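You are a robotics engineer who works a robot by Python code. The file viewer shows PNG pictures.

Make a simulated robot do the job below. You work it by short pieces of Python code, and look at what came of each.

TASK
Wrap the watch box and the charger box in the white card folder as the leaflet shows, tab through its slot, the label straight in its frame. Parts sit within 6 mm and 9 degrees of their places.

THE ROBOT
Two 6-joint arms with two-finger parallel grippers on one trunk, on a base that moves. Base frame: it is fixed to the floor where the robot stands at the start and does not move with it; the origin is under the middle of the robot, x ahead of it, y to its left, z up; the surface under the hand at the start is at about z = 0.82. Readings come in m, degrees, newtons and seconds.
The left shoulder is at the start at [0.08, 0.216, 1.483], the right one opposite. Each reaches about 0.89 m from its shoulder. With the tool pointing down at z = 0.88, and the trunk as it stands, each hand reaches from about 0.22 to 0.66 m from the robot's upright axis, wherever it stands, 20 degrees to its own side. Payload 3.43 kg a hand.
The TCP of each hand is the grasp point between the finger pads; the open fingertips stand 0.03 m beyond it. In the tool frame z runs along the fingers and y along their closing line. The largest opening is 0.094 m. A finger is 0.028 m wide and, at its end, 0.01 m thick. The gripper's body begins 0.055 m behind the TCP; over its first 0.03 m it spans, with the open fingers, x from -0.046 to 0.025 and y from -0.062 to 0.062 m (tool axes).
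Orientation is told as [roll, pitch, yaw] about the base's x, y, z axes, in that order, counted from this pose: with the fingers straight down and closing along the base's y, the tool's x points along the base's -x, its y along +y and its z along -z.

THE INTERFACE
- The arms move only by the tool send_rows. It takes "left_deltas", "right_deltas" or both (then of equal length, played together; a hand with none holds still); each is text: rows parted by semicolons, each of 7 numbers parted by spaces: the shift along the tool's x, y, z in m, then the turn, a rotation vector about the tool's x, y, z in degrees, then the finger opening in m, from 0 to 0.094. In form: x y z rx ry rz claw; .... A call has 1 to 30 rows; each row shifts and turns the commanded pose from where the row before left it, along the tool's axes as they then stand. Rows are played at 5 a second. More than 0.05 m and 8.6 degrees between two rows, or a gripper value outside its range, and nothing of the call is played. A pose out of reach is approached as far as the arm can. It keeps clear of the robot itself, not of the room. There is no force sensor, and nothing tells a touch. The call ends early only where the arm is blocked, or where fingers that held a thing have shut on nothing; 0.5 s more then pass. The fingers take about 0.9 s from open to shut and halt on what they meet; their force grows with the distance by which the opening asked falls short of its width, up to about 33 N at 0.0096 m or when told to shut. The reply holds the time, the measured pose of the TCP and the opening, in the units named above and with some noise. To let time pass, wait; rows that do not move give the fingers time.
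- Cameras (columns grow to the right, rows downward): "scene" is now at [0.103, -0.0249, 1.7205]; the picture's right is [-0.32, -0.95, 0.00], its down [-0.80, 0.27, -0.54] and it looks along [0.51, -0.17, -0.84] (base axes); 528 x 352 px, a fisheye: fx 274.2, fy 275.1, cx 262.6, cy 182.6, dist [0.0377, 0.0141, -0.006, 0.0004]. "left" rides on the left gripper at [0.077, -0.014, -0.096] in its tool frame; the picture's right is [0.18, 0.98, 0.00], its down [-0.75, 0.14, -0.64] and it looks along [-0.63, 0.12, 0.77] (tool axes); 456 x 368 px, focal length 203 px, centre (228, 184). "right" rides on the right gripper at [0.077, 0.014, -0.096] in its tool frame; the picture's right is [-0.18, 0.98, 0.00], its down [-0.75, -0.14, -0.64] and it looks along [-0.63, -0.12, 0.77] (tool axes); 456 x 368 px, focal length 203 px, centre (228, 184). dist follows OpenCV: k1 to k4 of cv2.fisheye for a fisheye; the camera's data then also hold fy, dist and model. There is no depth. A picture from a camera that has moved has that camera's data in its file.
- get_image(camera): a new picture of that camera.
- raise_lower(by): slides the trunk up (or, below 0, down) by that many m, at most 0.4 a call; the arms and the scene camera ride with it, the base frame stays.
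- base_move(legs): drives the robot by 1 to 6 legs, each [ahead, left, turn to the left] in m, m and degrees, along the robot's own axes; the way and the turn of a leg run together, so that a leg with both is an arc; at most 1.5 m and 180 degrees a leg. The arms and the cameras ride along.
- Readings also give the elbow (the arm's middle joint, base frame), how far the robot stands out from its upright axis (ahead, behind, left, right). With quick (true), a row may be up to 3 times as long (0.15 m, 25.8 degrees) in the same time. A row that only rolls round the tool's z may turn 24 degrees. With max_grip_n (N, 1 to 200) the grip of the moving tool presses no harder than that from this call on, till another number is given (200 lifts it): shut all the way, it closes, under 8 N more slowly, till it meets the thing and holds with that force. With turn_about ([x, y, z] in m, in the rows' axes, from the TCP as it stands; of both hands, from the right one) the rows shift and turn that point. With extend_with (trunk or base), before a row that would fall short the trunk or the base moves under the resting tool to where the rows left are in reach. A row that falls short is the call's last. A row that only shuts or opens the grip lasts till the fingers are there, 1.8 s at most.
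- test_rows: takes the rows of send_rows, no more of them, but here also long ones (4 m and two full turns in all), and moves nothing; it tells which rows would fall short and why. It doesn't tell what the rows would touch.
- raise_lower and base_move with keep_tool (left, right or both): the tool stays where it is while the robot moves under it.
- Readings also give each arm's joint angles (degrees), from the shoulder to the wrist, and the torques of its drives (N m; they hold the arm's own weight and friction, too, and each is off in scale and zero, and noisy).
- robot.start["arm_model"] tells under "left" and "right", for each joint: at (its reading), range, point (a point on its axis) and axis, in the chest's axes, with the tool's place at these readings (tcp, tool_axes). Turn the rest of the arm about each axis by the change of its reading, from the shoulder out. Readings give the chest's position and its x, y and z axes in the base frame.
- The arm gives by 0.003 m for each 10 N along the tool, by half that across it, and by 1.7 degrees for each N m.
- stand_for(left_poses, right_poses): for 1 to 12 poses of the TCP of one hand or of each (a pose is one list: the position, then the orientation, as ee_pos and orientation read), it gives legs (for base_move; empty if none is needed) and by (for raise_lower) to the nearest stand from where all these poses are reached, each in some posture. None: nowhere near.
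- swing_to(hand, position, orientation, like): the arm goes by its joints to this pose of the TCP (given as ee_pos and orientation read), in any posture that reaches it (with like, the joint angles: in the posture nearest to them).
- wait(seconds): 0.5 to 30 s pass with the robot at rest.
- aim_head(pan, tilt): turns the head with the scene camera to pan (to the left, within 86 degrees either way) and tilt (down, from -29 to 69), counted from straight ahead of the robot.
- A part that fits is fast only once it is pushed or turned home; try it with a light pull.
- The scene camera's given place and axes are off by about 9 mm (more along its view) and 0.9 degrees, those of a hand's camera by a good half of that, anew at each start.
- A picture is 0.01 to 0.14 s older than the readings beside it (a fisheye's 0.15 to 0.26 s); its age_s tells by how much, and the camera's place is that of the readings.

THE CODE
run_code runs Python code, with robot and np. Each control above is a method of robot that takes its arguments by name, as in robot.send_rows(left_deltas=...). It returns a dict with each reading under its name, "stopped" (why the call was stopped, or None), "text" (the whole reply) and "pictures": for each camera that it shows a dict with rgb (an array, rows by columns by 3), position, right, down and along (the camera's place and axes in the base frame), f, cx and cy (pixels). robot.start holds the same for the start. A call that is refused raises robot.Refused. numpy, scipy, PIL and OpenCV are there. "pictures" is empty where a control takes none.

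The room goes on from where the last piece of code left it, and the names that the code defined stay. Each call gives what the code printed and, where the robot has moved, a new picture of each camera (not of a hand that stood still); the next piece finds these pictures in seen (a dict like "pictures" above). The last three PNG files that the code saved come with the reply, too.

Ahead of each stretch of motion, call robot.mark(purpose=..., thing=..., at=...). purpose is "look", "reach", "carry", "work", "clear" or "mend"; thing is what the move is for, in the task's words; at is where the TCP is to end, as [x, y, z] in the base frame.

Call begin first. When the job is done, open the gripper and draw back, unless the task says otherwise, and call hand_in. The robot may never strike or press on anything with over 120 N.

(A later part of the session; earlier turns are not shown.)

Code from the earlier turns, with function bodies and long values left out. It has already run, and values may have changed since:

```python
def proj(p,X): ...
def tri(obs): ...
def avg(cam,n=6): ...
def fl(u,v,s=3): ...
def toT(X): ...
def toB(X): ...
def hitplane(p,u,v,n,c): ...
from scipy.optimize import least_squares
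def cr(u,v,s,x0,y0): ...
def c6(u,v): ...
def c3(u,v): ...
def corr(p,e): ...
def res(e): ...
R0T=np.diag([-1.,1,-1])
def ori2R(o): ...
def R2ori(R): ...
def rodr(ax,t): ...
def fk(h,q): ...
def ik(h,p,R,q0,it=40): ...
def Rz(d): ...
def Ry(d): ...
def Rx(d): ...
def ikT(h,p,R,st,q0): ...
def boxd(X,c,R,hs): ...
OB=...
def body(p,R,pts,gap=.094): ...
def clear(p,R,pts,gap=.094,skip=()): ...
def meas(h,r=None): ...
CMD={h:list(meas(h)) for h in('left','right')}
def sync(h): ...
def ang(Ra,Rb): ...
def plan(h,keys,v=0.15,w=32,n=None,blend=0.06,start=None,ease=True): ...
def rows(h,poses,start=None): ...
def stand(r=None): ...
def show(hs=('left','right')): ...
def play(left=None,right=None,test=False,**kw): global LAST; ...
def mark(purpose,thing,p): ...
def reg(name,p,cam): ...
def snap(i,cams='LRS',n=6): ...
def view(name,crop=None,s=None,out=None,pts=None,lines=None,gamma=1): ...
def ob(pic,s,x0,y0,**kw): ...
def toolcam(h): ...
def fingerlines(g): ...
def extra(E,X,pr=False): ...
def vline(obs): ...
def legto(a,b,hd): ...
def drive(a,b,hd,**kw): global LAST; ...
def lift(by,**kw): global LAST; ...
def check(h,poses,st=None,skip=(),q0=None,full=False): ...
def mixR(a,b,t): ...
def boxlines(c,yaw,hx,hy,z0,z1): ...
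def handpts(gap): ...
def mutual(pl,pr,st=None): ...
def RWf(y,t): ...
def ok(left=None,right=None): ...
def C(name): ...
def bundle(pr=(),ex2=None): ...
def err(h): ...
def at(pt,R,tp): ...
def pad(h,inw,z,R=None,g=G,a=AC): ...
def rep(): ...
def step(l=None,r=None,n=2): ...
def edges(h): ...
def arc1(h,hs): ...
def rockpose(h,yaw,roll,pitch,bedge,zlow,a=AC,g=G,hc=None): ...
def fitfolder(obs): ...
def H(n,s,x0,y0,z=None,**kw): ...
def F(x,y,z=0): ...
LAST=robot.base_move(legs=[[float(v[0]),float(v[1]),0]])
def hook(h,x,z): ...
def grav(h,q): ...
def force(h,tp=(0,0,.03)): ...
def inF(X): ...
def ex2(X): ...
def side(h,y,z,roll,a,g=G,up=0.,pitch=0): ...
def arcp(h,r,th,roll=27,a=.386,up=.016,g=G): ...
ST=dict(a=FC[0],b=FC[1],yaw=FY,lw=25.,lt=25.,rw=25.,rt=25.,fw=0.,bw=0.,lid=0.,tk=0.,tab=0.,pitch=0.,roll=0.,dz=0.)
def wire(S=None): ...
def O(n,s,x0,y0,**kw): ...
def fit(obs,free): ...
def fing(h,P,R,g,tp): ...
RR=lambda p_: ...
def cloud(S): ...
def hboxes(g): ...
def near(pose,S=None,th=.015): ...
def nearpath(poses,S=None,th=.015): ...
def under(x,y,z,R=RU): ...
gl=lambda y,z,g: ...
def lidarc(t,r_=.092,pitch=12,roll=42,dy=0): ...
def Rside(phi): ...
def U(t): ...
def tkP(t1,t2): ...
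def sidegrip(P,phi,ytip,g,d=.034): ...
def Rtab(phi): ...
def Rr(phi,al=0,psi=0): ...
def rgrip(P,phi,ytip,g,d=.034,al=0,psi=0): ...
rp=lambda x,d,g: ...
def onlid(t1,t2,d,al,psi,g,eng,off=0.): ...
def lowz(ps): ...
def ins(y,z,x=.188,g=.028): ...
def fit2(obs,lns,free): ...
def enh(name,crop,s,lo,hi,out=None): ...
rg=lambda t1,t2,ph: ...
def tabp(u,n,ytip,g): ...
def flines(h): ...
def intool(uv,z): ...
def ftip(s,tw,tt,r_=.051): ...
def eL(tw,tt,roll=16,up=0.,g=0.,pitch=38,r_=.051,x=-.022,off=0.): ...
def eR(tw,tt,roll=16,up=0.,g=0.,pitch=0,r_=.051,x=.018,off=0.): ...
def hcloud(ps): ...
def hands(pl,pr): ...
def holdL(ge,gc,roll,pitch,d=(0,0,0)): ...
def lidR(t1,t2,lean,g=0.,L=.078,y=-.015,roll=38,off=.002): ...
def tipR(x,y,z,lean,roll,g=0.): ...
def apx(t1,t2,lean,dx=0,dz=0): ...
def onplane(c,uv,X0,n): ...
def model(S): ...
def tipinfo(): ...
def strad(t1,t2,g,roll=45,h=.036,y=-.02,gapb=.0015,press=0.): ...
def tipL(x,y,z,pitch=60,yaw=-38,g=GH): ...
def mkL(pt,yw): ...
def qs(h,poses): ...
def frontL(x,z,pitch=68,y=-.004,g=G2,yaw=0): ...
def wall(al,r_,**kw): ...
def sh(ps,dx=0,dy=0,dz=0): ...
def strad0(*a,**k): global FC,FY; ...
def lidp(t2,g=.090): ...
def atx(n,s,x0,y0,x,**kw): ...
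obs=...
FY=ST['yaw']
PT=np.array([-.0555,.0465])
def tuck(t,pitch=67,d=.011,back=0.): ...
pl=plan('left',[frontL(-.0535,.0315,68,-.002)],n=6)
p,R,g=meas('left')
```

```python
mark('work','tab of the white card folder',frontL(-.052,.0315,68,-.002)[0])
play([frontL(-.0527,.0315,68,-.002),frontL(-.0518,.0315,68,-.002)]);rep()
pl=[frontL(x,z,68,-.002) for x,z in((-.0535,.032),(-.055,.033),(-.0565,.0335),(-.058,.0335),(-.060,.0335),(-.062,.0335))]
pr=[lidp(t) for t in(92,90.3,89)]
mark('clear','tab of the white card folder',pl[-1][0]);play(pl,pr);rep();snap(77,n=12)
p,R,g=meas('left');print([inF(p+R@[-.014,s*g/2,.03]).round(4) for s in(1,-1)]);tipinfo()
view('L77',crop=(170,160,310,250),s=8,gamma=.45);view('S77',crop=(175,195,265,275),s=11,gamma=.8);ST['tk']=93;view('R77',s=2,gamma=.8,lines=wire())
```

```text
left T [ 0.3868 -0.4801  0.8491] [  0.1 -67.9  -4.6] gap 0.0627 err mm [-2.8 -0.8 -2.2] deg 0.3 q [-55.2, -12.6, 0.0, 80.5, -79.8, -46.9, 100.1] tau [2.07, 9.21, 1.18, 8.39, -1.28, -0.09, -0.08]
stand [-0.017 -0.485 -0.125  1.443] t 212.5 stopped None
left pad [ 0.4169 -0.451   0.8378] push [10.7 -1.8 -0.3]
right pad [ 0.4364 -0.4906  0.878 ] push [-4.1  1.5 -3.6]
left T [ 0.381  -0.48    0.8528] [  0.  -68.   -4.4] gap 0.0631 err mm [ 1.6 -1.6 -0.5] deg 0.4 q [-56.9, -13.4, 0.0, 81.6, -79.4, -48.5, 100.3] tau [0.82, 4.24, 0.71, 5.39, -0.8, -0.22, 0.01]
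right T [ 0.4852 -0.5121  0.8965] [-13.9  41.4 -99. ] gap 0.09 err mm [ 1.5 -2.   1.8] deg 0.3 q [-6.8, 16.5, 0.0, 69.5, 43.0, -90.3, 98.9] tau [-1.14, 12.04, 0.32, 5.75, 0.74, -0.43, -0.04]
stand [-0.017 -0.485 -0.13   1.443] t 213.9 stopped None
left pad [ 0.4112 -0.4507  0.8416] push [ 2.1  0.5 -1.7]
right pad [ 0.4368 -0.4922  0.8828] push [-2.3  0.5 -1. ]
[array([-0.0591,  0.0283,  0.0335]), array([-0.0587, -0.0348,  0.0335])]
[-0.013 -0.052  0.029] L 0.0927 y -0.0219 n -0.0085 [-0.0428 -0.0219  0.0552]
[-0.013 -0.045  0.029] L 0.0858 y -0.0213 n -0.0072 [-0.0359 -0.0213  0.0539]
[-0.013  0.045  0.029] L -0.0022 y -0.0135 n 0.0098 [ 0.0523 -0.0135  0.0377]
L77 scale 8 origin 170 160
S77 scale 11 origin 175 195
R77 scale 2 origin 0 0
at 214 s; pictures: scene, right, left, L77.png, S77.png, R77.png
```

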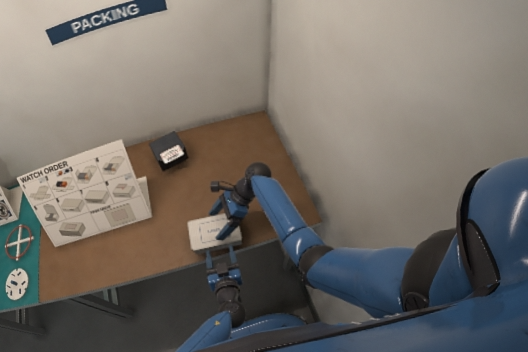

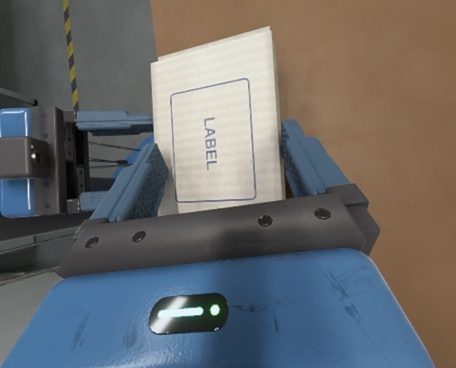

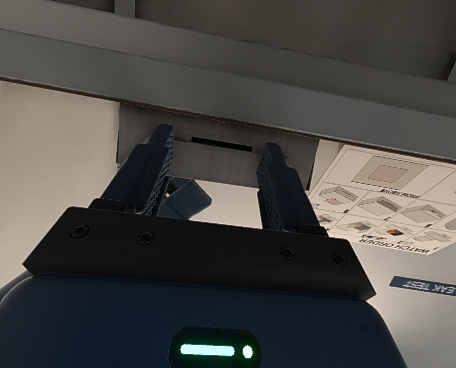

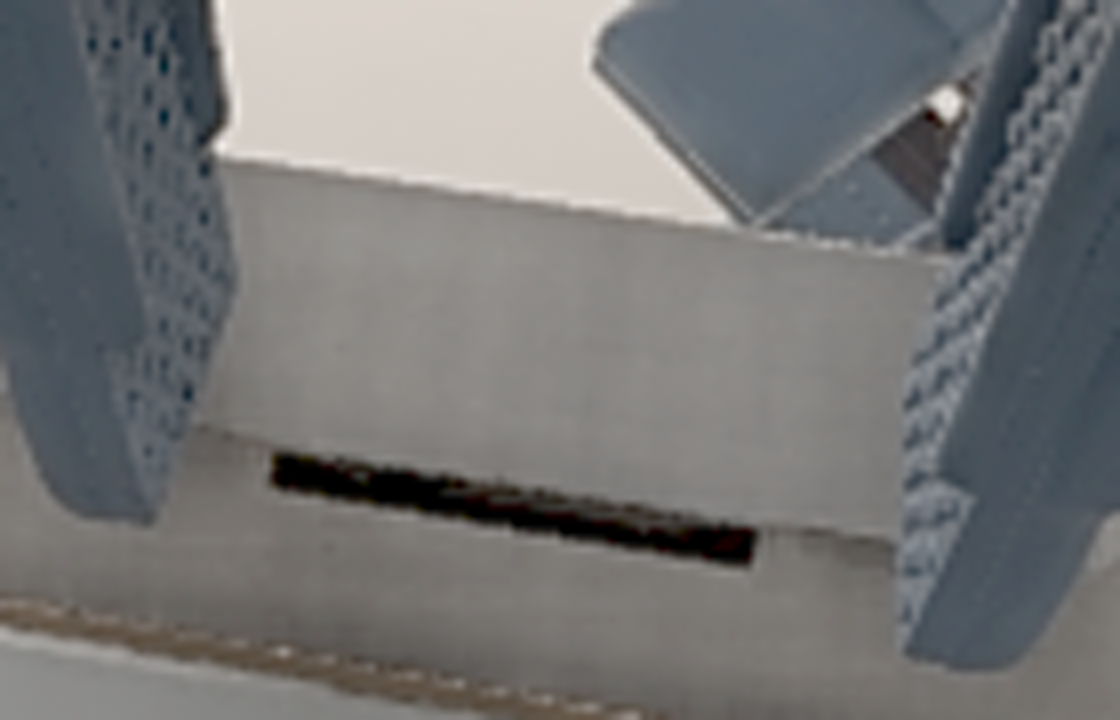

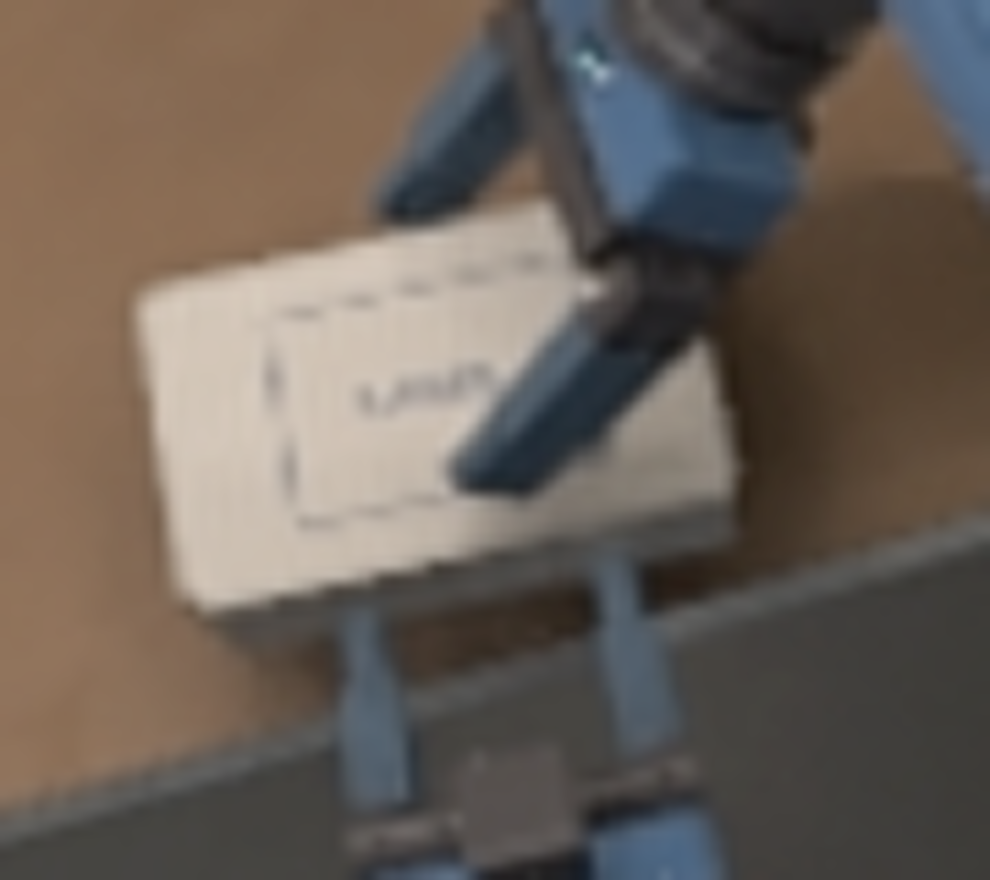

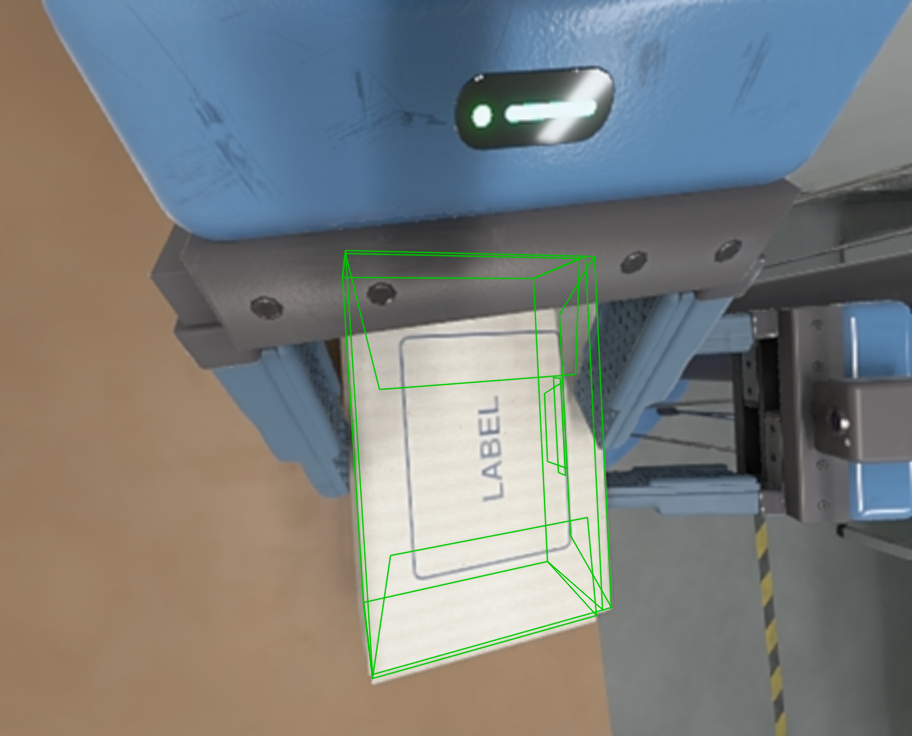

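```python
view('R50',crop=(0,255,100,350),s=9,gamma=.8);view('R45',crop=(140,160,215,235),s=10,gamma=.6);reg('S77',avg('scene',14),'scene');view('S77',crop=(143,125,195,177),s=16,gamma=.8)
```

```text
R50 scale 9 origin 0 255
R45 scale 10 origin 140 160
S77 scale 16 origin 143 125
at 214 s; pictures: R50.png, R45.png, S77.png
```

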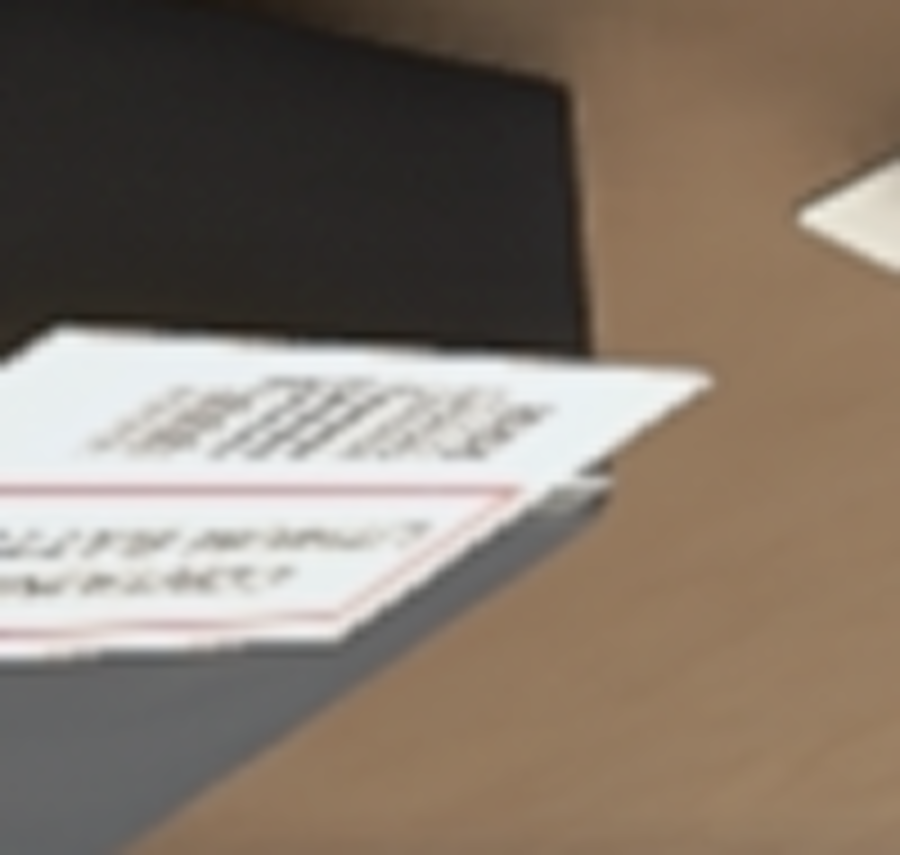

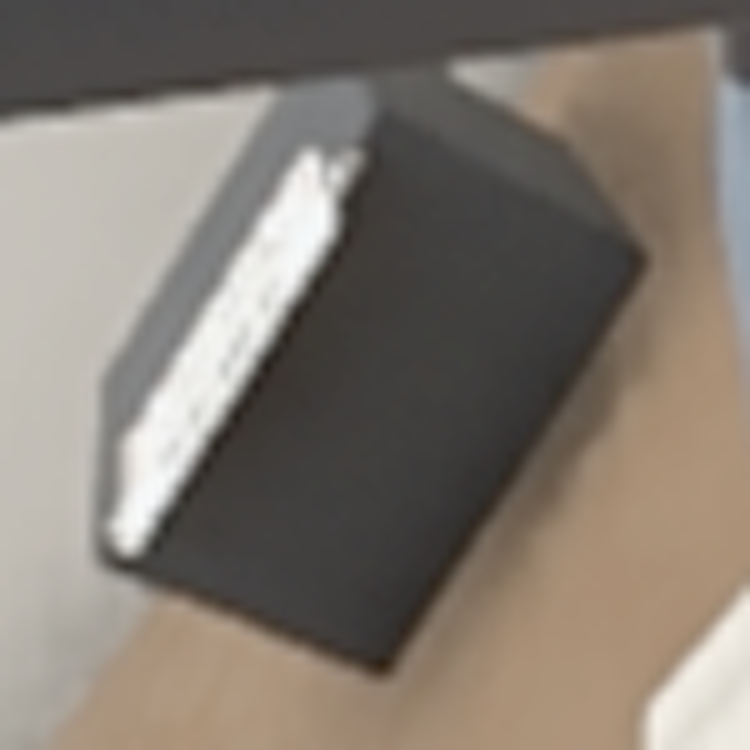

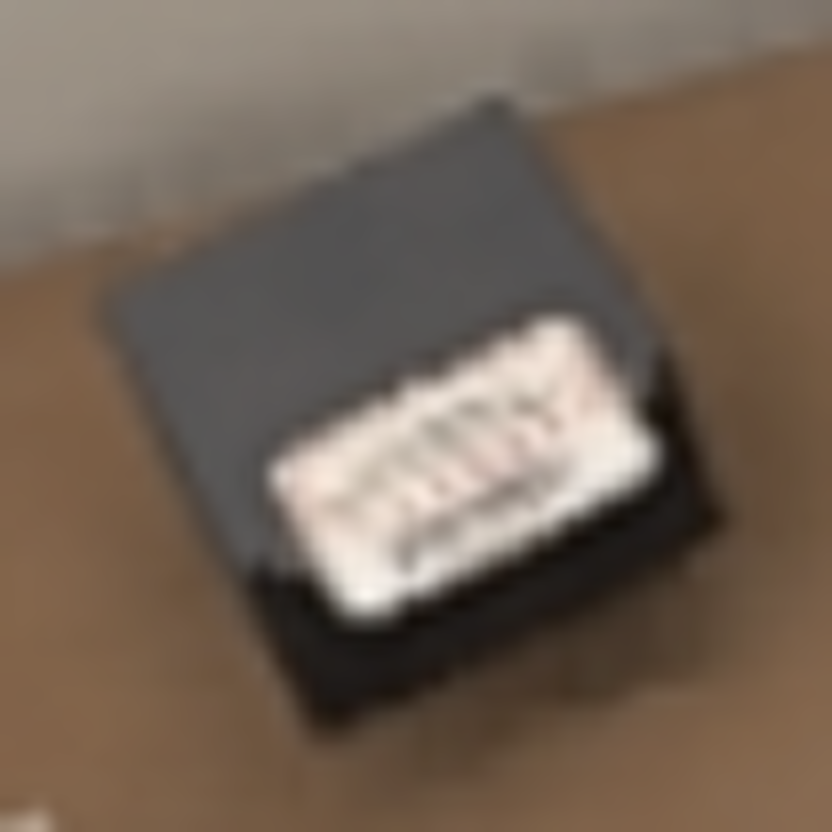

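```python
LB=dict(a=.813,b=-.403,z=.893,yaw=14.,tilt=0.,roll=0.,hx=.029,hy=.041)
def lab(S=None):
    S=S or LB;Rm=Rz(S['yaw'])@Ry(S['tilt'])@Rx(S['roll']);c=np.array([S['a'],S['b'],S['z']])
    return {k:c+Rm@[x*S['hx'],y*S['hy'],0] for k,x,y in(('FL',-1,1),('FR',-1,-1),('BR',1,-1),('BL',1,1))}
def labw(): P=lab();return [[P[k] for k in('FL','FR','BR','BL','FL')]]
def fitl(obs,free):
    free=free.split();x0=np.array([LB[k] for k in free]);sc=np.array([10 if k in('yaw','tilt','roll') else .01 for k in free]);cs={o[0]:C(o[0]) for o in obs}
    def f(x):
        P=lab({**LB,**dict(zip(free,x))});return np.concatenate([proj(cs[n],P[k])[0]-uv for n,k,uv in obs])
    r=least_squares(f,x0,x_scale=sc,loss='soft_l1');LB.update(zip(free,map(float,r.x)));print({k:round(LB[k],4) for k in free});print({n+k:round(float(e),1) for (n,k,_),e in zip(obs,np.linalg.norm(r.fun.reshape(-1,2),axis=1))})
lobs=O('R50',9,0,255,FR=(58,322),FL=(718,376),BL=(337,640))+O('R45',10,140,160,FL=(125,565),FR=(343,218),BR=(312,143))+O('S77',16,143,125,FL=(355,630),FR=(665,460),BR=(562,305),BL=(262,472))
fitl(lobs,'a b z yaw tilt hx hy');fitl(lobs,'a b z yaw tilt roll');LB.update(tilt=0,roll=0);fitl(lobs,'a b z yaw hx hy')
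print(tri([(C('R50'),*cr(570,85,9,0,255)),(C('R45'),*cr(385,680,10,140,160)),(C('S77'),*cr(320,748,16,143,125))]),tri([(C('R45'),*cr(650,260,10,140,160)),(C('S77'),*cr(733,525,16,143,125))]))
print(lab())
```

```text
{'a': 0.81, 'b': -0.4034, 'z': 0.8966, 'yaw': 14.396, 'tilt': -1.1989, 'hx': 0.0283, 'hy': 0.041}
{'R50FR': 0.2, 'R50FL': 0.6, 'R50BL': 0.1, 'R45FL': 0.3, 'R45FR': 0.6, 'R45BR': 0.4, 'S77FL': 0.5, 'S77FR': 0.9, 'S77BR': 0.9, 'S77BL': 0.1}
{'a': 0.81, 'b': -0.4033, 'z': 0.8966, 'yaw': 14.4515, 'tilt': -1.0794, 'roll': 0.2451}
{'R50FR': 0.3, 'R50FL': 0.4, 'R50BL': 0.1, 'R45FL': 0.4, 'R45FR': 0.6, 'R45BR': 0.3, 'S77FL': 0.5, 'S77FR': 0.9, 'S77BR': 1.0, 'S77BL': 0.1}
{'a': 0.8101, 'b': -0.4033, 'z': 0.8964, 'yaw': 14.5793, 'hx': 0.0287, 'hy': 0.041}
{'R50FR': 0.3, 'R50FL': 0.6, 'R50BL': 0.6, 'R45FL': 0.5, 'R45FR': 0.8, 'R45BR': 0.3, 'S77FL': 0.5, 'S77FR': 0.8, 'S77BR': 0.9, 'S77BL': 0.1}
(array([ 0.7997, -0.3468,  0.8239]), [array([-0.2, -0.3]), array([-0.2, -0. ]), array([-0.,  0.])]) (array([ 0.8305, -0.4596,  0.8244]), [array([ 0.1, -0.9]), array([-0.3,  0.4])])
{'FL': array([ 0.772 , -0.3709,  0.8964]), 'FR': array([ 0.7926, -0.4502,  0.8964]), 'BR': array([ 0.8483, -0.4358,  0.8964]), 'BL': array([ 0.8276, -0.3564,  0.8964])}
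at 214 s; pictures: none, as the robot has not moved
```

```python
LB.update(a=.8115,z=.8945)
def RH(yaw,dn): return Rz(yaw)@Ry(-90+dn)@Rz(-90)@R0T
def lgrip(d,dz=.002,dn=6,g=.024,y=0.):
    R=RH(LB['yaw'],dn);X=np.array([LB['a'],LB['b'],LB['z']+dz])+Rz(LB['yaw'])@[-LB['hx']+d,y,0];return (at(X,R,[0,0,.03]),R,g)
def lput(x,z,dn=18,g=0.): R=RH(FY,dn);return (at(F(x,0,z),R,[0,0,.03]),R,g)
def pinR(x,y,z,lean=8,roll=22,g=0.): R=Rz(FY)@Ry(lean)@Rx(roll)@Rz(-90)@R0T;return (at(F(x,y,z),R,[-.013,g/2+.006,.029]),R,g)
waitR=pinR(.02,-.115,.085,5,32)
for ch in(1.32,1.29,1.26):
    st=list(stand());st[3]=ch;print(ch)
    ql=check('left',[tuple(CMD['left'])]*3,st=st);prev=CMD['left']
    for ps in[lput(-.07,.11,14,.024),lgrip(-.03),lgrip(.011),lput(-.02,.062),lput(-.06,.068)]:
        ql=check('left',plan('left',[ps],start=prev),q0=ql,st=st);prev=ps
    qr=check('right',[tuple(CMD['right'])]*3,st=st);prev=CMD['right']
    for ps in[waitR,pinR(.021,-.01,.048,5,35),pinR(0,0,.048,-15,10)]:
        qr=check('right',plan('right',[ps],start=prev),q0=qr,st=st);prev=ps
```

```text
1.32
left end q [-57. -20.   0. 110. -63. -55.  74.] margin 37.3 ikerr 0.0 dq 28 {'table': 0.009}
left end q [-59. -21.   0. 121. -67. -59. -21.] margin 25.6 ikerr 0.0 dq 7 {'table': 0.011}
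left end q [-24.  28.   0.  50. -94. -39.  10.] margin 26.6 ikerr 0.0 dq 9 {'leaflet': 0.074, 'block': 0.067, 'table': 0.031, 'label': 0.032}
left end q [ -21.   38.    0.   33. -105.  -37.   23.] margin 31.1 ikerr 0.0 dq 7 {'leaflet': 0.053, 'block': 0.026, 'table': 0.031, 'label': 0.003}
left end q [-49. -16.   0. 111. -61. -50. -24.] margin 35.6 ikerr 0.0001 dq 11 {'leaflet': 0.056, 'block': 0.037, 'table': 0.031, 'label': 0.004}
left end q [-56. -20.   0. 116. -64. -56. -20.] margin 31.2 ikerr 0.0 dq 3 {'table': 0.055}
right end q [  -7.   16.    0.   91.   45. -106.  114.] margin 9.1 ikerr 0.0 dq 22 {'table': 0.034}
right end q [   2.   15.    0.  105.   37. -118.  113.] margin -3.2 ikerr 0.0 dq 3 {'table': 0.039}
right end q [ -11.   15.    0.   97.   36. -104.  118.] margin -1.9 ikerr 0.0 dq 3 {'table': 0.047}
right end q [ -30.   10.    0.  109.   -0. -101.  123.] margin 11.5 ikerr 0.0 dq 7 {'table': 0.044}
1.29
left end q [-57. -20.   0. 115. -60. -58.  68.] margin 31.7 ikerr 0.0 dq 34 {'table': 0.009}
left end q [-59. -21.   0. 126. -64. -62. -27.] margin 20.5 ikerr 0.0 dq 7 {'table': 0.011}
left end q [-24.  27.   0.  59. -86. -38.  -0.] margin 21.6 ikerr 0.0 dq 8 {'leaflet': 0.074, 'block': 0.067, 'table': 0.031, 'label': 0.032}
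left end q [-21.  34.   0.  46. -94. -36.   9.] margin 43.7 ikerr 0.0 dq 5 {'leaflet': 0.053, 'block': 0.026, 'table': 0.031, 'label': 0.003}
left end q [-49. -16.   0. 117. -57. -53. -30.] margin 30.3 ikerr 0.0 dq 9 {'leaflet': 0.056, 'block': 0.037, 'table': 0.031, 'label': 0.004}
left end q [-56. -20.   0. 121. -61. -59. -26.] margin 25.9 ikerr 0.0 dq 3 {'table': 0.055}
right end q [  -7.   18.    0.   95.   46. -109.  118.] margin 5.5 ikerr 0.0 dq 26 {'table': 0.034}
right end q [   2.   17.    0.  108.   39. -122.  117.] margin -7.1 ikerr 0.0 dq 3 {'table': 0.039}
right end q [ -11.   17.    0.  101.   37. -108.  122.] margin -5.9 ikerr 0.0 dq 3 {'table': 0.047}
right end q [ -30.   12.    0.  113.   -0. -106.  123.] margin 7.4 ikerr 0.0 dq 7 {'table': 0.044}
1.26
left end q [-57. -20.   0. 121. -57. -61.  63.] margin 26.4 ikerr 0.0 dq 39 {'table': 0.009}
left end q [-59. -20.   0. 131. -61. -64. -32.] margin 15.8 ikerr 0.0 dq 7 {'table': 0.011}
left end q [-24.  26.   0.  66. -79. -39. -10.] margin 16.9 ikerr 0.0 dq 7 {'leaflet': 0.074, 'block': 0.067, 'table': 0.031, 'label': 0.032}
left end q [-21.  33.   0.  54. -84. -36.  -3.] margin 52.2 ikerr 0.0 dq 4 {'leaflet': 0.053, 'block': 0.026, 'table': 0.031, 'label': 0.003}
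left end q [-49. -15.   0. 122. -54. -56. -36.] margin 25.4 ikerr 0.0 dq 8 {'leaflet': 0.056, 'block': 0.037, 'table': 0.031, 'label': 0.004}
left end q [-56. -19.   0. 126. -58. -62. -31.] margin 21.0 ikerr 0.0 dq 3 {'table': 0.055}
right end q [  -7.   19.    0.   99.   48. -113.  122.] margin 2.2 ikerr 0.0 dq 29 {'table': 0.034}
right end q [   2.   20.    0.  111.   41. -126.  121.] margin -10.9 ikerr 0.0 dq 3 {'table': 0.039}
right end q [ -11.   19.    0.  104.   38. -112.  125.] margin -9.7 ikerr 0.0 dq 3 {'table': 0.047}
right end q [ -30.   14.    0.  115.   -0. -112.  123.] margin 2.9 ikerr 0.0 dq 7 {'table': 0.044}
at 214 s; pictures: none, as the robot has not moved
```

```python
import inspect
snap(78,'LRS',6)
view('S78',s=2,lines=labw(),out='a.png'); view('L78',s=2,out='b.png'); view('R78',s=2,out='c.png')
print(LAST['text'])
```

```text
S78 scale 2 origin 0 0
L78 scale 2 origin 0 0
R78 scale 2 origin 0 0
time: 213.9
left_ee_pos: [0.5101, -0.3397, 0.8528]
left_orientation: [0.0, -68.0, 13.5]
left_finger_gap: 0.0631
left_joint angles: [-56.9, -13.4, 0.0, 81.6, -79.4, -48.5, 100.3]
left_joint torques: [0.82, 4.24, 0.71, 5.39, -0.8, -0.22, 0.01]
left_elbow: [0.1067, -0.2055, 1.0789]
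right_ee_pos: [0.6191, -0.3382, 0.8965]
right_orientation: [-13.9, 41.4, -81.1]
right_finger_gap: 0.09
right_joint angles: [-6.8, 16.5, 0.0, 69.5, 43.0, -90.3, 98.9]
right_joint torques: [-1.14, 12.04, 0.32, 5.75, 0.74, -0.43, -0.04]
right_elbow: [0.4046, -0.5906, 1.104]
left joints allow a turn about the tool's z of: [270.0, -70.0]
right joints allow a turn about the tool's z of: [70.0, -270.0]
trunk travel left (down, up): [-0.774, 0.066]
robot x, y, heading: [0.1314, -0.4642, 17.8]
stands out: [0.574, 0.405, 0.368, 0.361]
chest position: [0.1331, -0.4666, 1.4428]
chest axes: [[0.9523, 0.3052, -0.0003], [-0.3052, 0.9523, 0.0], [0.0003, 0.0001, 1.0]]
head pan, tilt: [-18.8, 57.2]
at 214 s; pictures: a.png, b.png, c.png
```

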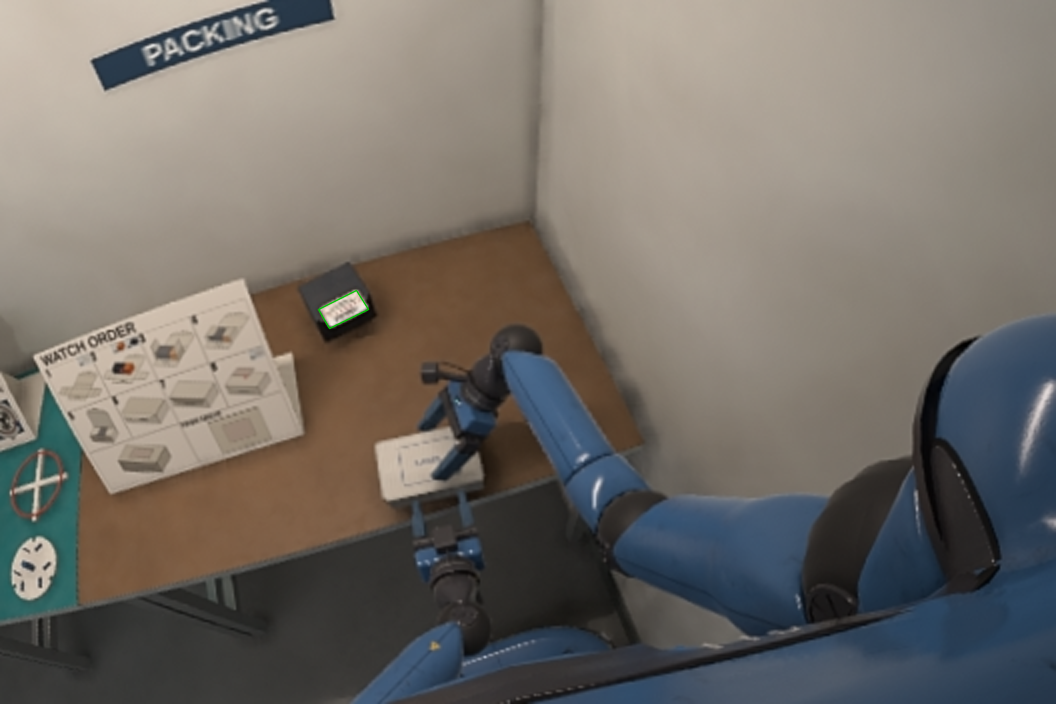

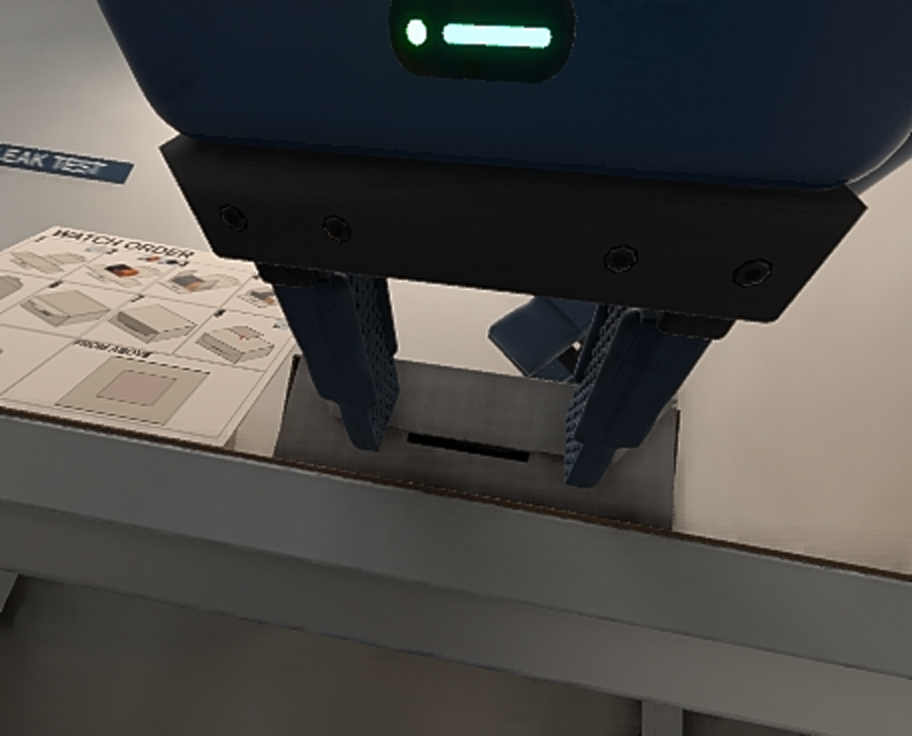

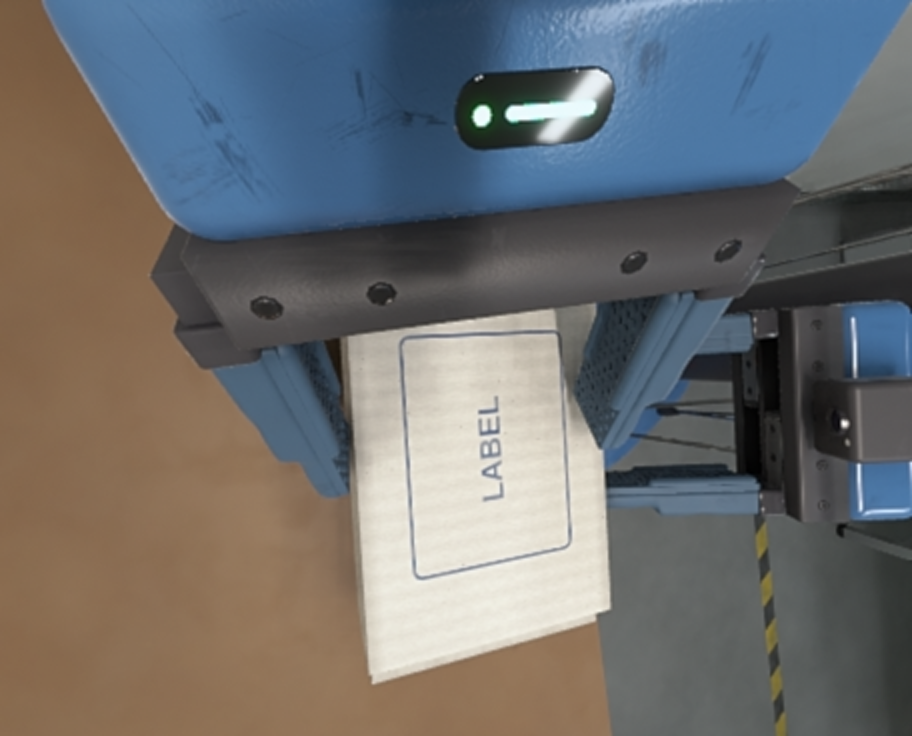

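```python
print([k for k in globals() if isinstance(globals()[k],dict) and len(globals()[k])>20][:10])
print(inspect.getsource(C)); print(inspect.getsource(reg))
view('L78',crop=(0,100,160,240),s=7,out='a.png')
view('S78',crop=(10,120,200,255),s=7,out='b.png')
import os; print(sorted(os.listdir('.')))
```

```text
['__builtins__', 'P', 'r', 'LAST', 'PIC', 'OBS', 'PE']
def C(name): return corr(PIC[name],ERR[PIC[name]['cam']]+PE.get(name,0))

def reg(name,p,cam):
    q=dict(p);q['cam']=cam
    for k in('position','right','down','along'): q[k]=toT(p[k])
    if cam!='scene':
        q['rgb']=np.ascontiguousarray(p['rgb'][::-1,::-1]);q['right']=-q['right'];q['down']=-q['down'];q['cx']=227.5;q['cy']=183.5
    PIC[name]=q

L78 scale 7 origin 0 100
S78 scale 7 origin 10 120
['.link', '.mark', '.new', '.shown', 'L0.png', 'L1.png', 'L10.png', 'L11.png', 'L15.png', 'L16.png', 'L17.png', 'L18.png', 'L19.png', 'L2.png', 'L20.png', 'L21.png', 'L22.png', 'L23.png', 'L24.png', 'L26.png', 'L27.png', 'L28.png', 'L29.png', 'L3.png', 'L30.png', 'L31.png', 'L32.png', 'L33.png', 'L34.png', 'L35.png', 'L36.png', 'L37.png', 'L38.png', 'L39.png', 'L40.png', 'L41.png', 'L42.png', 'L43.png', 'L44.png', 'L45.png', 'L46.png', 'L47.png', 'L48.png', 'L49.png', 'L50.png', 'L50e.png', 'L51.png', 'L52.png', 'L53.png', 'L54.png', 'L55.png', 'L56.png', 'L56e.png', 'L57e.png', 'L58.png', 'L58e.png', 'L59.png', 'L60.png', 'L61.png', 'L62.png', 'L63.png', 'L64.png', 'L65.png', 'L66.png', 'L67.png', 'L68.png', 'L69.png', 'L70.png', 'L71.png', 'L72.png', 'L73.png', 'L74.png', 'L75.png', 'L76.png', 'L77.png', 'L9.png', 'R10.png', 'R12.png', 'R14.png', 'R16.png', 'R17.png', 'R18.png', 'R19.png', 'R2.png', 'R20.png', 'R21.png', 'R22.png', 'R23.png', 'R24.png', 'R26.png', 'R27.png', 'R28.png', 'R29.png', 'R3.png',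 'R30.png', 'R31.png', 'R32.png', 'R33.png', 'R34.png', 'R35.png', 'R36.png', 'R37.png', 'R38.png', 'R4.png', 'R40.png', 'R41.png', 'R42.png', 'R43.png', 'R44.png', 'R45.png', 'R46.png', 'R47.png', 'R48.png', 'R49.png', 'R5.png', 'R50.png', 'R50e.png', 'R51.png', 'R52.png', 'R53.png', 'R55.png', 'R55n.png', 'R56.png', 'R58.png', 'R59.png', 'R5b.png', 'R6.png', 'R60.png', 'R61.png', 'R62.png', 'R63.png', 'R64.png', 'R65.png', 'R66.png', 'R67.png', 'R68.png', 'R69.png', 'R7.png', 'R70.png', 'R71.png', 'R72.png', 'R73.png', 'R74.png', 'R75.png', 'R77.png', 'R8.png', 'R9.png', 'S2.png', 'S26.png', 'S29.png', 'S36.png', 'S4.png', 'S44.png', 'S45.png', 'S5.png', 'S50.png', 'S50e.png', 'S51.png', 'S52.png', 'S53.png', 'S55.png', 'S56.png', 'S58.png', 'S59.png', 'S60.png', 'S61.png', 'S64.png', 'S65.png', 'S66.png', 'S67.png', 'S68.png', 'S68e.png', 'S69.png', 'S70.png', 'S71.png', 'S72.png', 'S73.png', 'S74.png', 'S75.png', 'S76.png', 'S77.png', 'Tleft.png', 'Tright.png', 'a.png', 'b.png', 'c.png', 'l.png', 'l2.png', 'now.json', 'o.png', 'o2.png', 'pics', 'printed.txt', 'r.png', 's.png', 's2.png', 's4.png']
at 214 s; pictures: a.png, b.png
```

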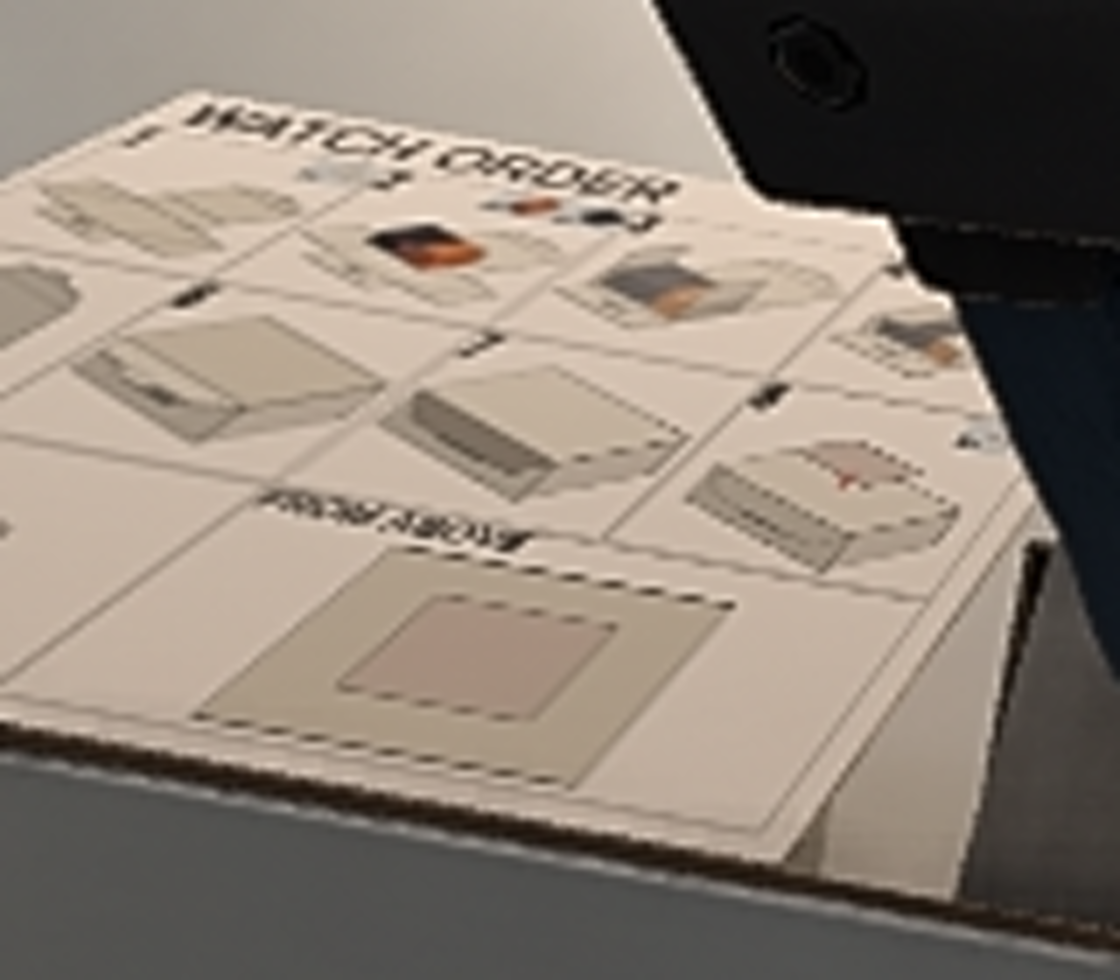

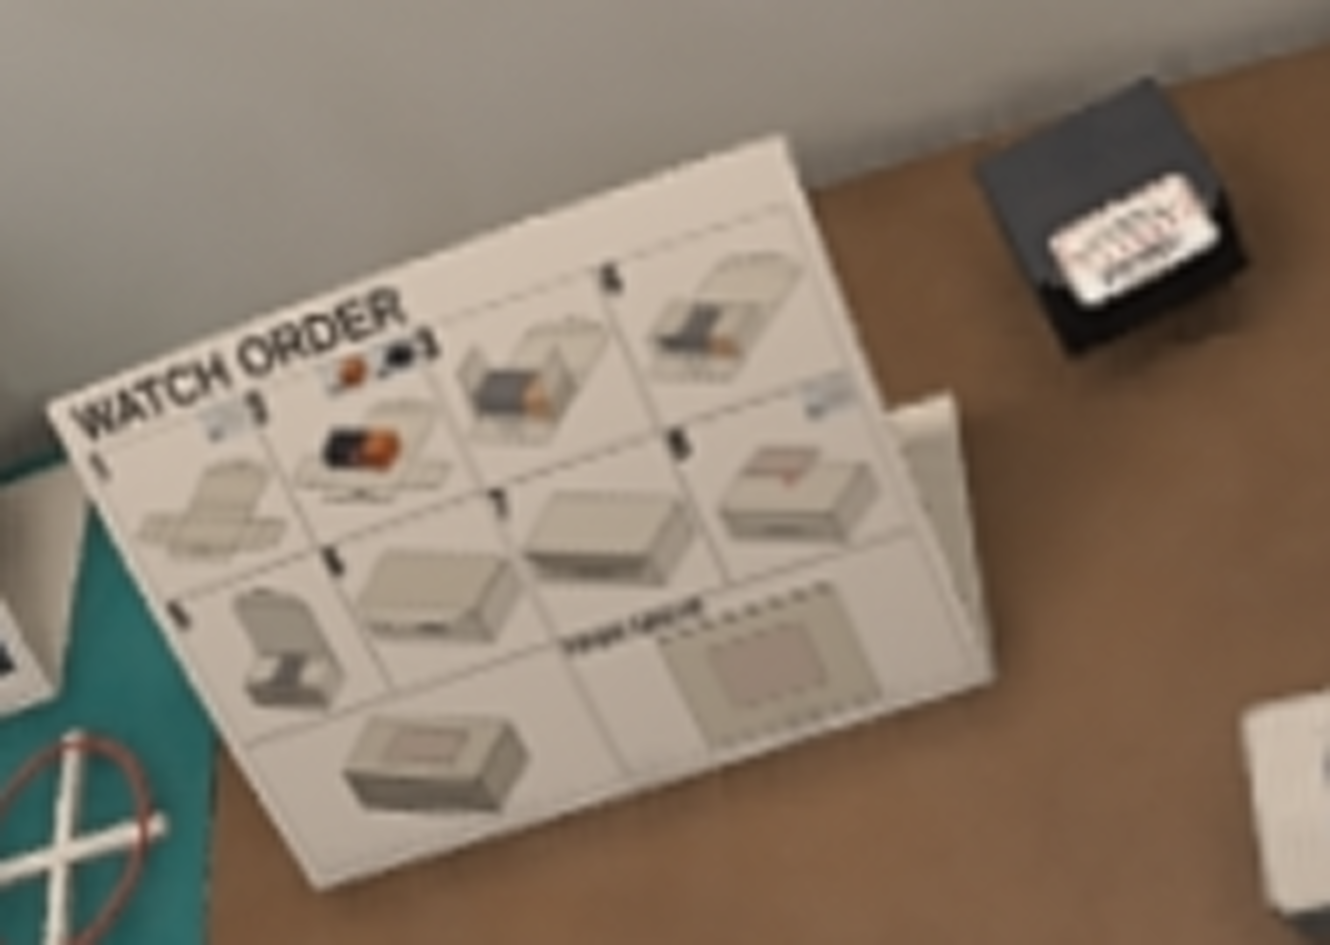

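```python
print({k:v for k,v in OB.items()})
st=list(stand()); print(st)
st2=list(st); st2[3]-=0.12
for nm,ps in (('over',lput(-.07,.12,14,.024)),('pre',lgrip(-.03)),('grip',lgrip(.011)),('put',lput(-.02,.062)),('back',lput(-.06,.068))):
    for s_ in (st,st2):
        q,e,m,pts=ikT('left',ps[0],ps[1],s_,np.array([-57,-13,0,82,-79,-48,10.]))
        print(nm,round(s_[3],2),ps[0].round(3),q.round(0),round(e,4),round(m,1),'wrist',np.round(pts[-1],3),'elbow',np.round(pts[3],3))
    print(near(ps,th=.04))
```

```text
{'leaflet': (array([ 0.683, -0.066,  0.952]), array([[ 0.4923, -0.0244, -0.8701],
       [ 0.012 ,  0.9997, -0.0213],
       [ 0.8704,  0.    ,  0.4924]]), array([0.153, 0.211, 0.004])), 'lbase': (array([ 0.71 , -0.064,  0.82 ]), array([[1., 0., 0.],
       [0., 1., 0.],
       [0., 0., 1.]]), array([0.097, 0.21 , 0.003])), 'block': (array([ 0.8726, -0.3858,  0.854 ]), array([[ 0.9744, -0.225 ,  0.    ],
       [ 0.225 ,  0.9744,  0.    ],
       [ 0.    ,  0.    ,  1.    ]]), array([0.056, 0.053, 0.038])), 'table': (array([0.703, 0.   , 0.77 ]), array([[1., 0., 0.],
       [0., 1., 0.],
       [0., 0., 1.]]), array([0.3 , 0.85, 0.05])), 'back': (array([1.111, 0.   , 1.   ]), array([[1., 0., 0.],
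       [0., 1., 0.],
       [0., 0., 1.]]), array([0.1, 2. , 1. ])), 'rwall': (array([ 0.   , -0.962,  1.   ]), array([[1., 0., 0.],
       [0., 1., 0.],
       [0., 0., 1.]]), array([2. , 0.1, 1. ])), 'gusset': (array([ 0.72 , -0.188,  0.91 ]), array([[ 0.9659, -0.    , -0.2588],
       [ 0.    ,  1.    , -0.    ],
       [ 0.2588,  0.    ,  0.9659]]), array([0.045, 0.004, 0.11 ])), 'label': (array([ 0.815, -0.406,  0.891]), array([[ 0.9744, -0.225 ,  0.    ],
       [ 0.225 ,  0.9744,  0.    ],
       [ 0.    ,  0.    ,  1.    ]]), array([0.031, 0.04 , 0.003]))}
[np.float64(-0.016755382709036776), np.float64(-0.4849231146793001), np.float64(-0.13000823066818382), np.float64(1.4427999999999999)]
over 1.44 [ 0.374 -0.476  0.948] [-59. -19.   0. 100. -80. -53.   2.] 0.0 46.6 wrist [ 0.244 -0.465  0.981] elbow [ 0.02  -0.196  1.089]
over 1.32 [ 0.374 -0.476  0.948] [-59. -21.   0. 123. -66. -60. -22.] 0.0 24.3 wrist [ 0.244 -0.465  0.981] elbow [ 0.014 -0.185  0.972]
{}
pre 1.44 [ 0.726 -0.426  0.9  ] [ -24.   37.    0.   15. -127.  -44.   53.] 0.0515 13.0 wrist [ 0.569 -0.452  0.946] elbow [ 0.291 -0.371  1.177]
pre 1.32 [ 0.726 -0.426  0.9  ] [-24.  29.   0.  50. -95. -39.  12.] 0.0 47.5 wrist [ 0.596 -0.459  0.914] elbow [ 0.252 -0.353  1.023]
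{'wrist/lw': 32, 'wrist/lt': 7, 'wrist/rt': 14, 'wrist/bw': 11, 'wrist/lid': 11, 'wrist/boxes': 22}
grip 1.44 [ 0.765 -0.415  0.9  ] [ -21.   39.    0.   15. -132.  -39.   57.] 0.077 13.0 wrist [ 0.592 -0.441  0.961] elbow [ 0.303 -0.363  1.185]
grip 1.32 [ 0.765 -0.415  0.9  ] [ -21.   39.    0.   31. -107.  -38.   25.] 0.0 29.5 wrist [ 0.635 -0.449  0.914] elbow [ 0.302 -0.362  1.063]
{'wrist/lw': 34, 'wrist/lt': 12, 'wrist/rt': 27, 'wrist/bw': 16, 'wrist/lid': 16, 'wrist/boxes': 26}
put 1.44 [ 0.425 -0.48   0.892] [-49. -12.   0.  85. -81. -43.   5.] 0.0 54.2 wrist [ 0.297 -0.469  0.934] elbow [ 0.039 -0.241  1.081]
put 1.32 [ 0.425 -0.48   0.892] [-49. -16.   0. 111. -61. -50. -23.] 0.0001 36.1 wrist [ 0.297 -0.469  0.934] elbow [ 0.022 -0.221  0.964]
{'tip+/lt': 21, 'fin+/lt': 23, 'tip-/lt': 18, 'fin-/lt': 18, 'tip+/rt': 19, 'fin+/rt': 23, 'tip-/rt': 14, 'fin-/rt': 13, 'tip+/fw': 25, 'fin+/fw': 24, 'tip-/fw': 15, 'fin-/fw': 6, 'tip+/lid': 15, 'fin+/lid': 21, 'tip-/lid': 6, 'fin-/lid': 5, 'tip+/tk': 27, 'fin+/tk': 26, 'tip-/tk': 18, 'fin-/tk': 8, 'tip-/tab': 37, 'fin-/tab': 32, 'tip+/boxes': 24, 'fin+/boxes': 30, 'tip-/boxes': 15, 'fin-/boxes': 14}
back 1.44 [ 0.385 -0.477  0.898] [-56. -16.   0.  90. -80. -49.   6.] 0.0 49.8 wrist [ 0.257 -0.466  0.94 ] elbow [ 0.027 -0.215  1.085]
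back 1.32 [ 0.385 -0.477  0.898] [-56. -20.   0. 115. -64. -56. -19.] 0.0001 31.7 wrist [ 0.257 -0.466  0.94 ] elbow [ 0.014 -0.194  0.97 ]
{'tip+/lt': 30, 'tip-/lt': 29, 'tip+/rt': 30, 'tip-/rt': 27, 'tip+/fw': 24, 'fin+/fw': 40, 'tip-/fw': 17, 'fin-/fw': 35, 'tip+/lid': 22, 'fin+/lid': 36, 'tip-/lid': 14, 'fin-/lid': 31, 'tip+/tk': 22, 'fin+/tk': 36, 'tip-/tk': 14, 'fin-/tk': 31, 'tip+/boxes': 36, 'tip-/boxes': 31}
at 214 s; pictures: none, as the robot has not moved
```

```python
OB['box']=(F(-.002,0,.024),Rz(FY),np.array([.056,.078,.024]))
waitR=pinR(.02,-.105,.08,-8,32)
overL=lput(-.07,.125,14,.024)
r0=tuple(CMD['right']); l0=tuple(CMD['left'])
pr=plan('right',[sh(r0,.003,-.008,.028),waitR],v=.10,w=30,blend=.12)
pl=plan('left',[sh(l0,-.008,0,.02),overL],v=.10,w=40,blend=.05)
print(len(pl),len(pr)); nearpath(pr); nearpath(pl); hands(pl,pr)
qr=check('right',pr); ql=check('left',pl); ok(pl,pr)
check('right',[waitR],st=st2,q0=qr); 
for ps in (pinR(.021,-.01,.048,5,35),pinR(.021,-.01,.048,0,30),pinR(0,0,.048,-15,10),pinR(0,0,.048,-8,20)): check('right',[ps],st=st2,q0=qr)
```

```text
14 7
near 7 {'tip+/rt': (13, 0), 'tip-/rt': (11, 0), 'tip-/fw': (14, 0), 'tip+/bw': (2, 0), 'fin+/bw': (10, 0), 'tip+/lid': (2, 0), 'fin+/lid': (10, 0), 'tip-/lid': (12, 0), 'tip+/boxes': (12, 0)}
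near 14 {'tip+/fw': (13, 0), 'tip-/fw': (13, 0), 'tip+/lid': (10, 0), 'tip-/lid': (10, 0), 'tip+/tk': (8, 0), 'tip-/tk': (8, 0)}
hands (27, 'tip-', 'tip-', 0) end (96, 'fin+', 'cam', 13)
right end q [ -0.   3.   0.  97.  31. -89.  95.] margin 20.9 ikerr 0.0001 dq 6 {'table': 0.041, 'box': -0.003}
left end q [-59. -20.   0. 101. -79. -54.   1.] margin 46.4 ikerr 0.0 dq 8 {'table': 0.016, 'box': 0.006}
every row is in reach
right end q [  -0.    8.    0.  113.   33. -107.  107.] margin 7.6 ikerr 0.0 dq 18 {'table': 0.078, 'box': 0.04}
right end q [ -11.   15.    0.   97.   36. -103.  118.] margin 11.7 ikerr 0.0 dq 23 {'table': 0.047, 'box': -0.002}
right end q [ -14.   14.    0.  101.   29. -102.  118.] margin 12.5 ikerr 0.0 dq 22 {'table': 0.048, 'box': -0.001}
right end q [ -30.   10.    0.  109.   -0. -101.  123.] margin 14.2 ikerr 0.0 dq 31 {'table': 0.044, 'box': -0.005}
right end q [ -23.   10.    0.  108.   14. -101.  121.] margin 13.5 ikerr 0.0001 dq 26 {'table': 0.046, 'box': -0.003}
at 214 s; pictures: scene
```

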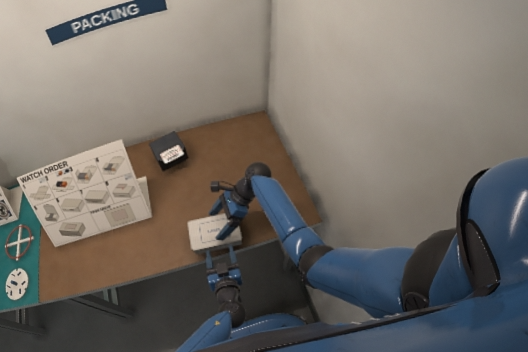

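```python
pr=plan('right',[sh(r0,.005,-.006,.03),waitR],v=.10,w=30,blend=.12,n=14)
for ps in pr[:8]: print(round(ps[2],3),near(ps,th=.012))
mark('clear','white card folder',overL[0])
play(pl,pr)
snap(79,'RS',4)
view('R79',s=2,lines=wire(),out='a.png'); view('S79',crop=(160,180,280,280),s=8,out='b.png')
```

```text
0.09 {'tip-/rt': 9, 'tip-/fw': 10, 'tip+/bw': 2, 'fin+/bw': 6, 'tip+/lid': 2, 'fin+/lid': 6, 'tip-/lid': 8, 'tip+/boxes': 11}
0.09 {'tip+/bw': 2, 'tip+/lid': 2}
0.09 {'tip+/bw': 7, 'tip+/lid': 7}
0.09 {}
0.083 {}
0.073 {}
0.063 {}
0.053 {}
left T [ 0.3754 -0.4761  0.9521] [ 76.1   0.3 -94.6] gap 0.0251 err mm [ 1.2 -0.1 -1.2] deg 0.4 q [-59.1, -19.4, 0.0, 100.4, -79.2, -53.8, 0.7] tau [0.18, 3.31, 0.65, 6.35, -0.85, -0.05, -0.04]
right T [ 0.4759 -0.595   0.9346] [  9.1  31.8 -89.9] gap 0.0002 err mm [ 2.3 -1.   3.3] deg 0.3 q [0.0, 3.9, 0.0, 97.0, 31.4, -90.3, 95.4] tau [-0.36, 10.18, -0.14, 6.59, 0.62, 0.34, -0.09]
stand [-0.017 -0.485 -0.125  1.443] t 217.1 stopped None
R79 scale 2 origin 0 0
S79 scale 8 origin 160 180
at 217 s; pictures: scene, right, left, a.png, b.png
```

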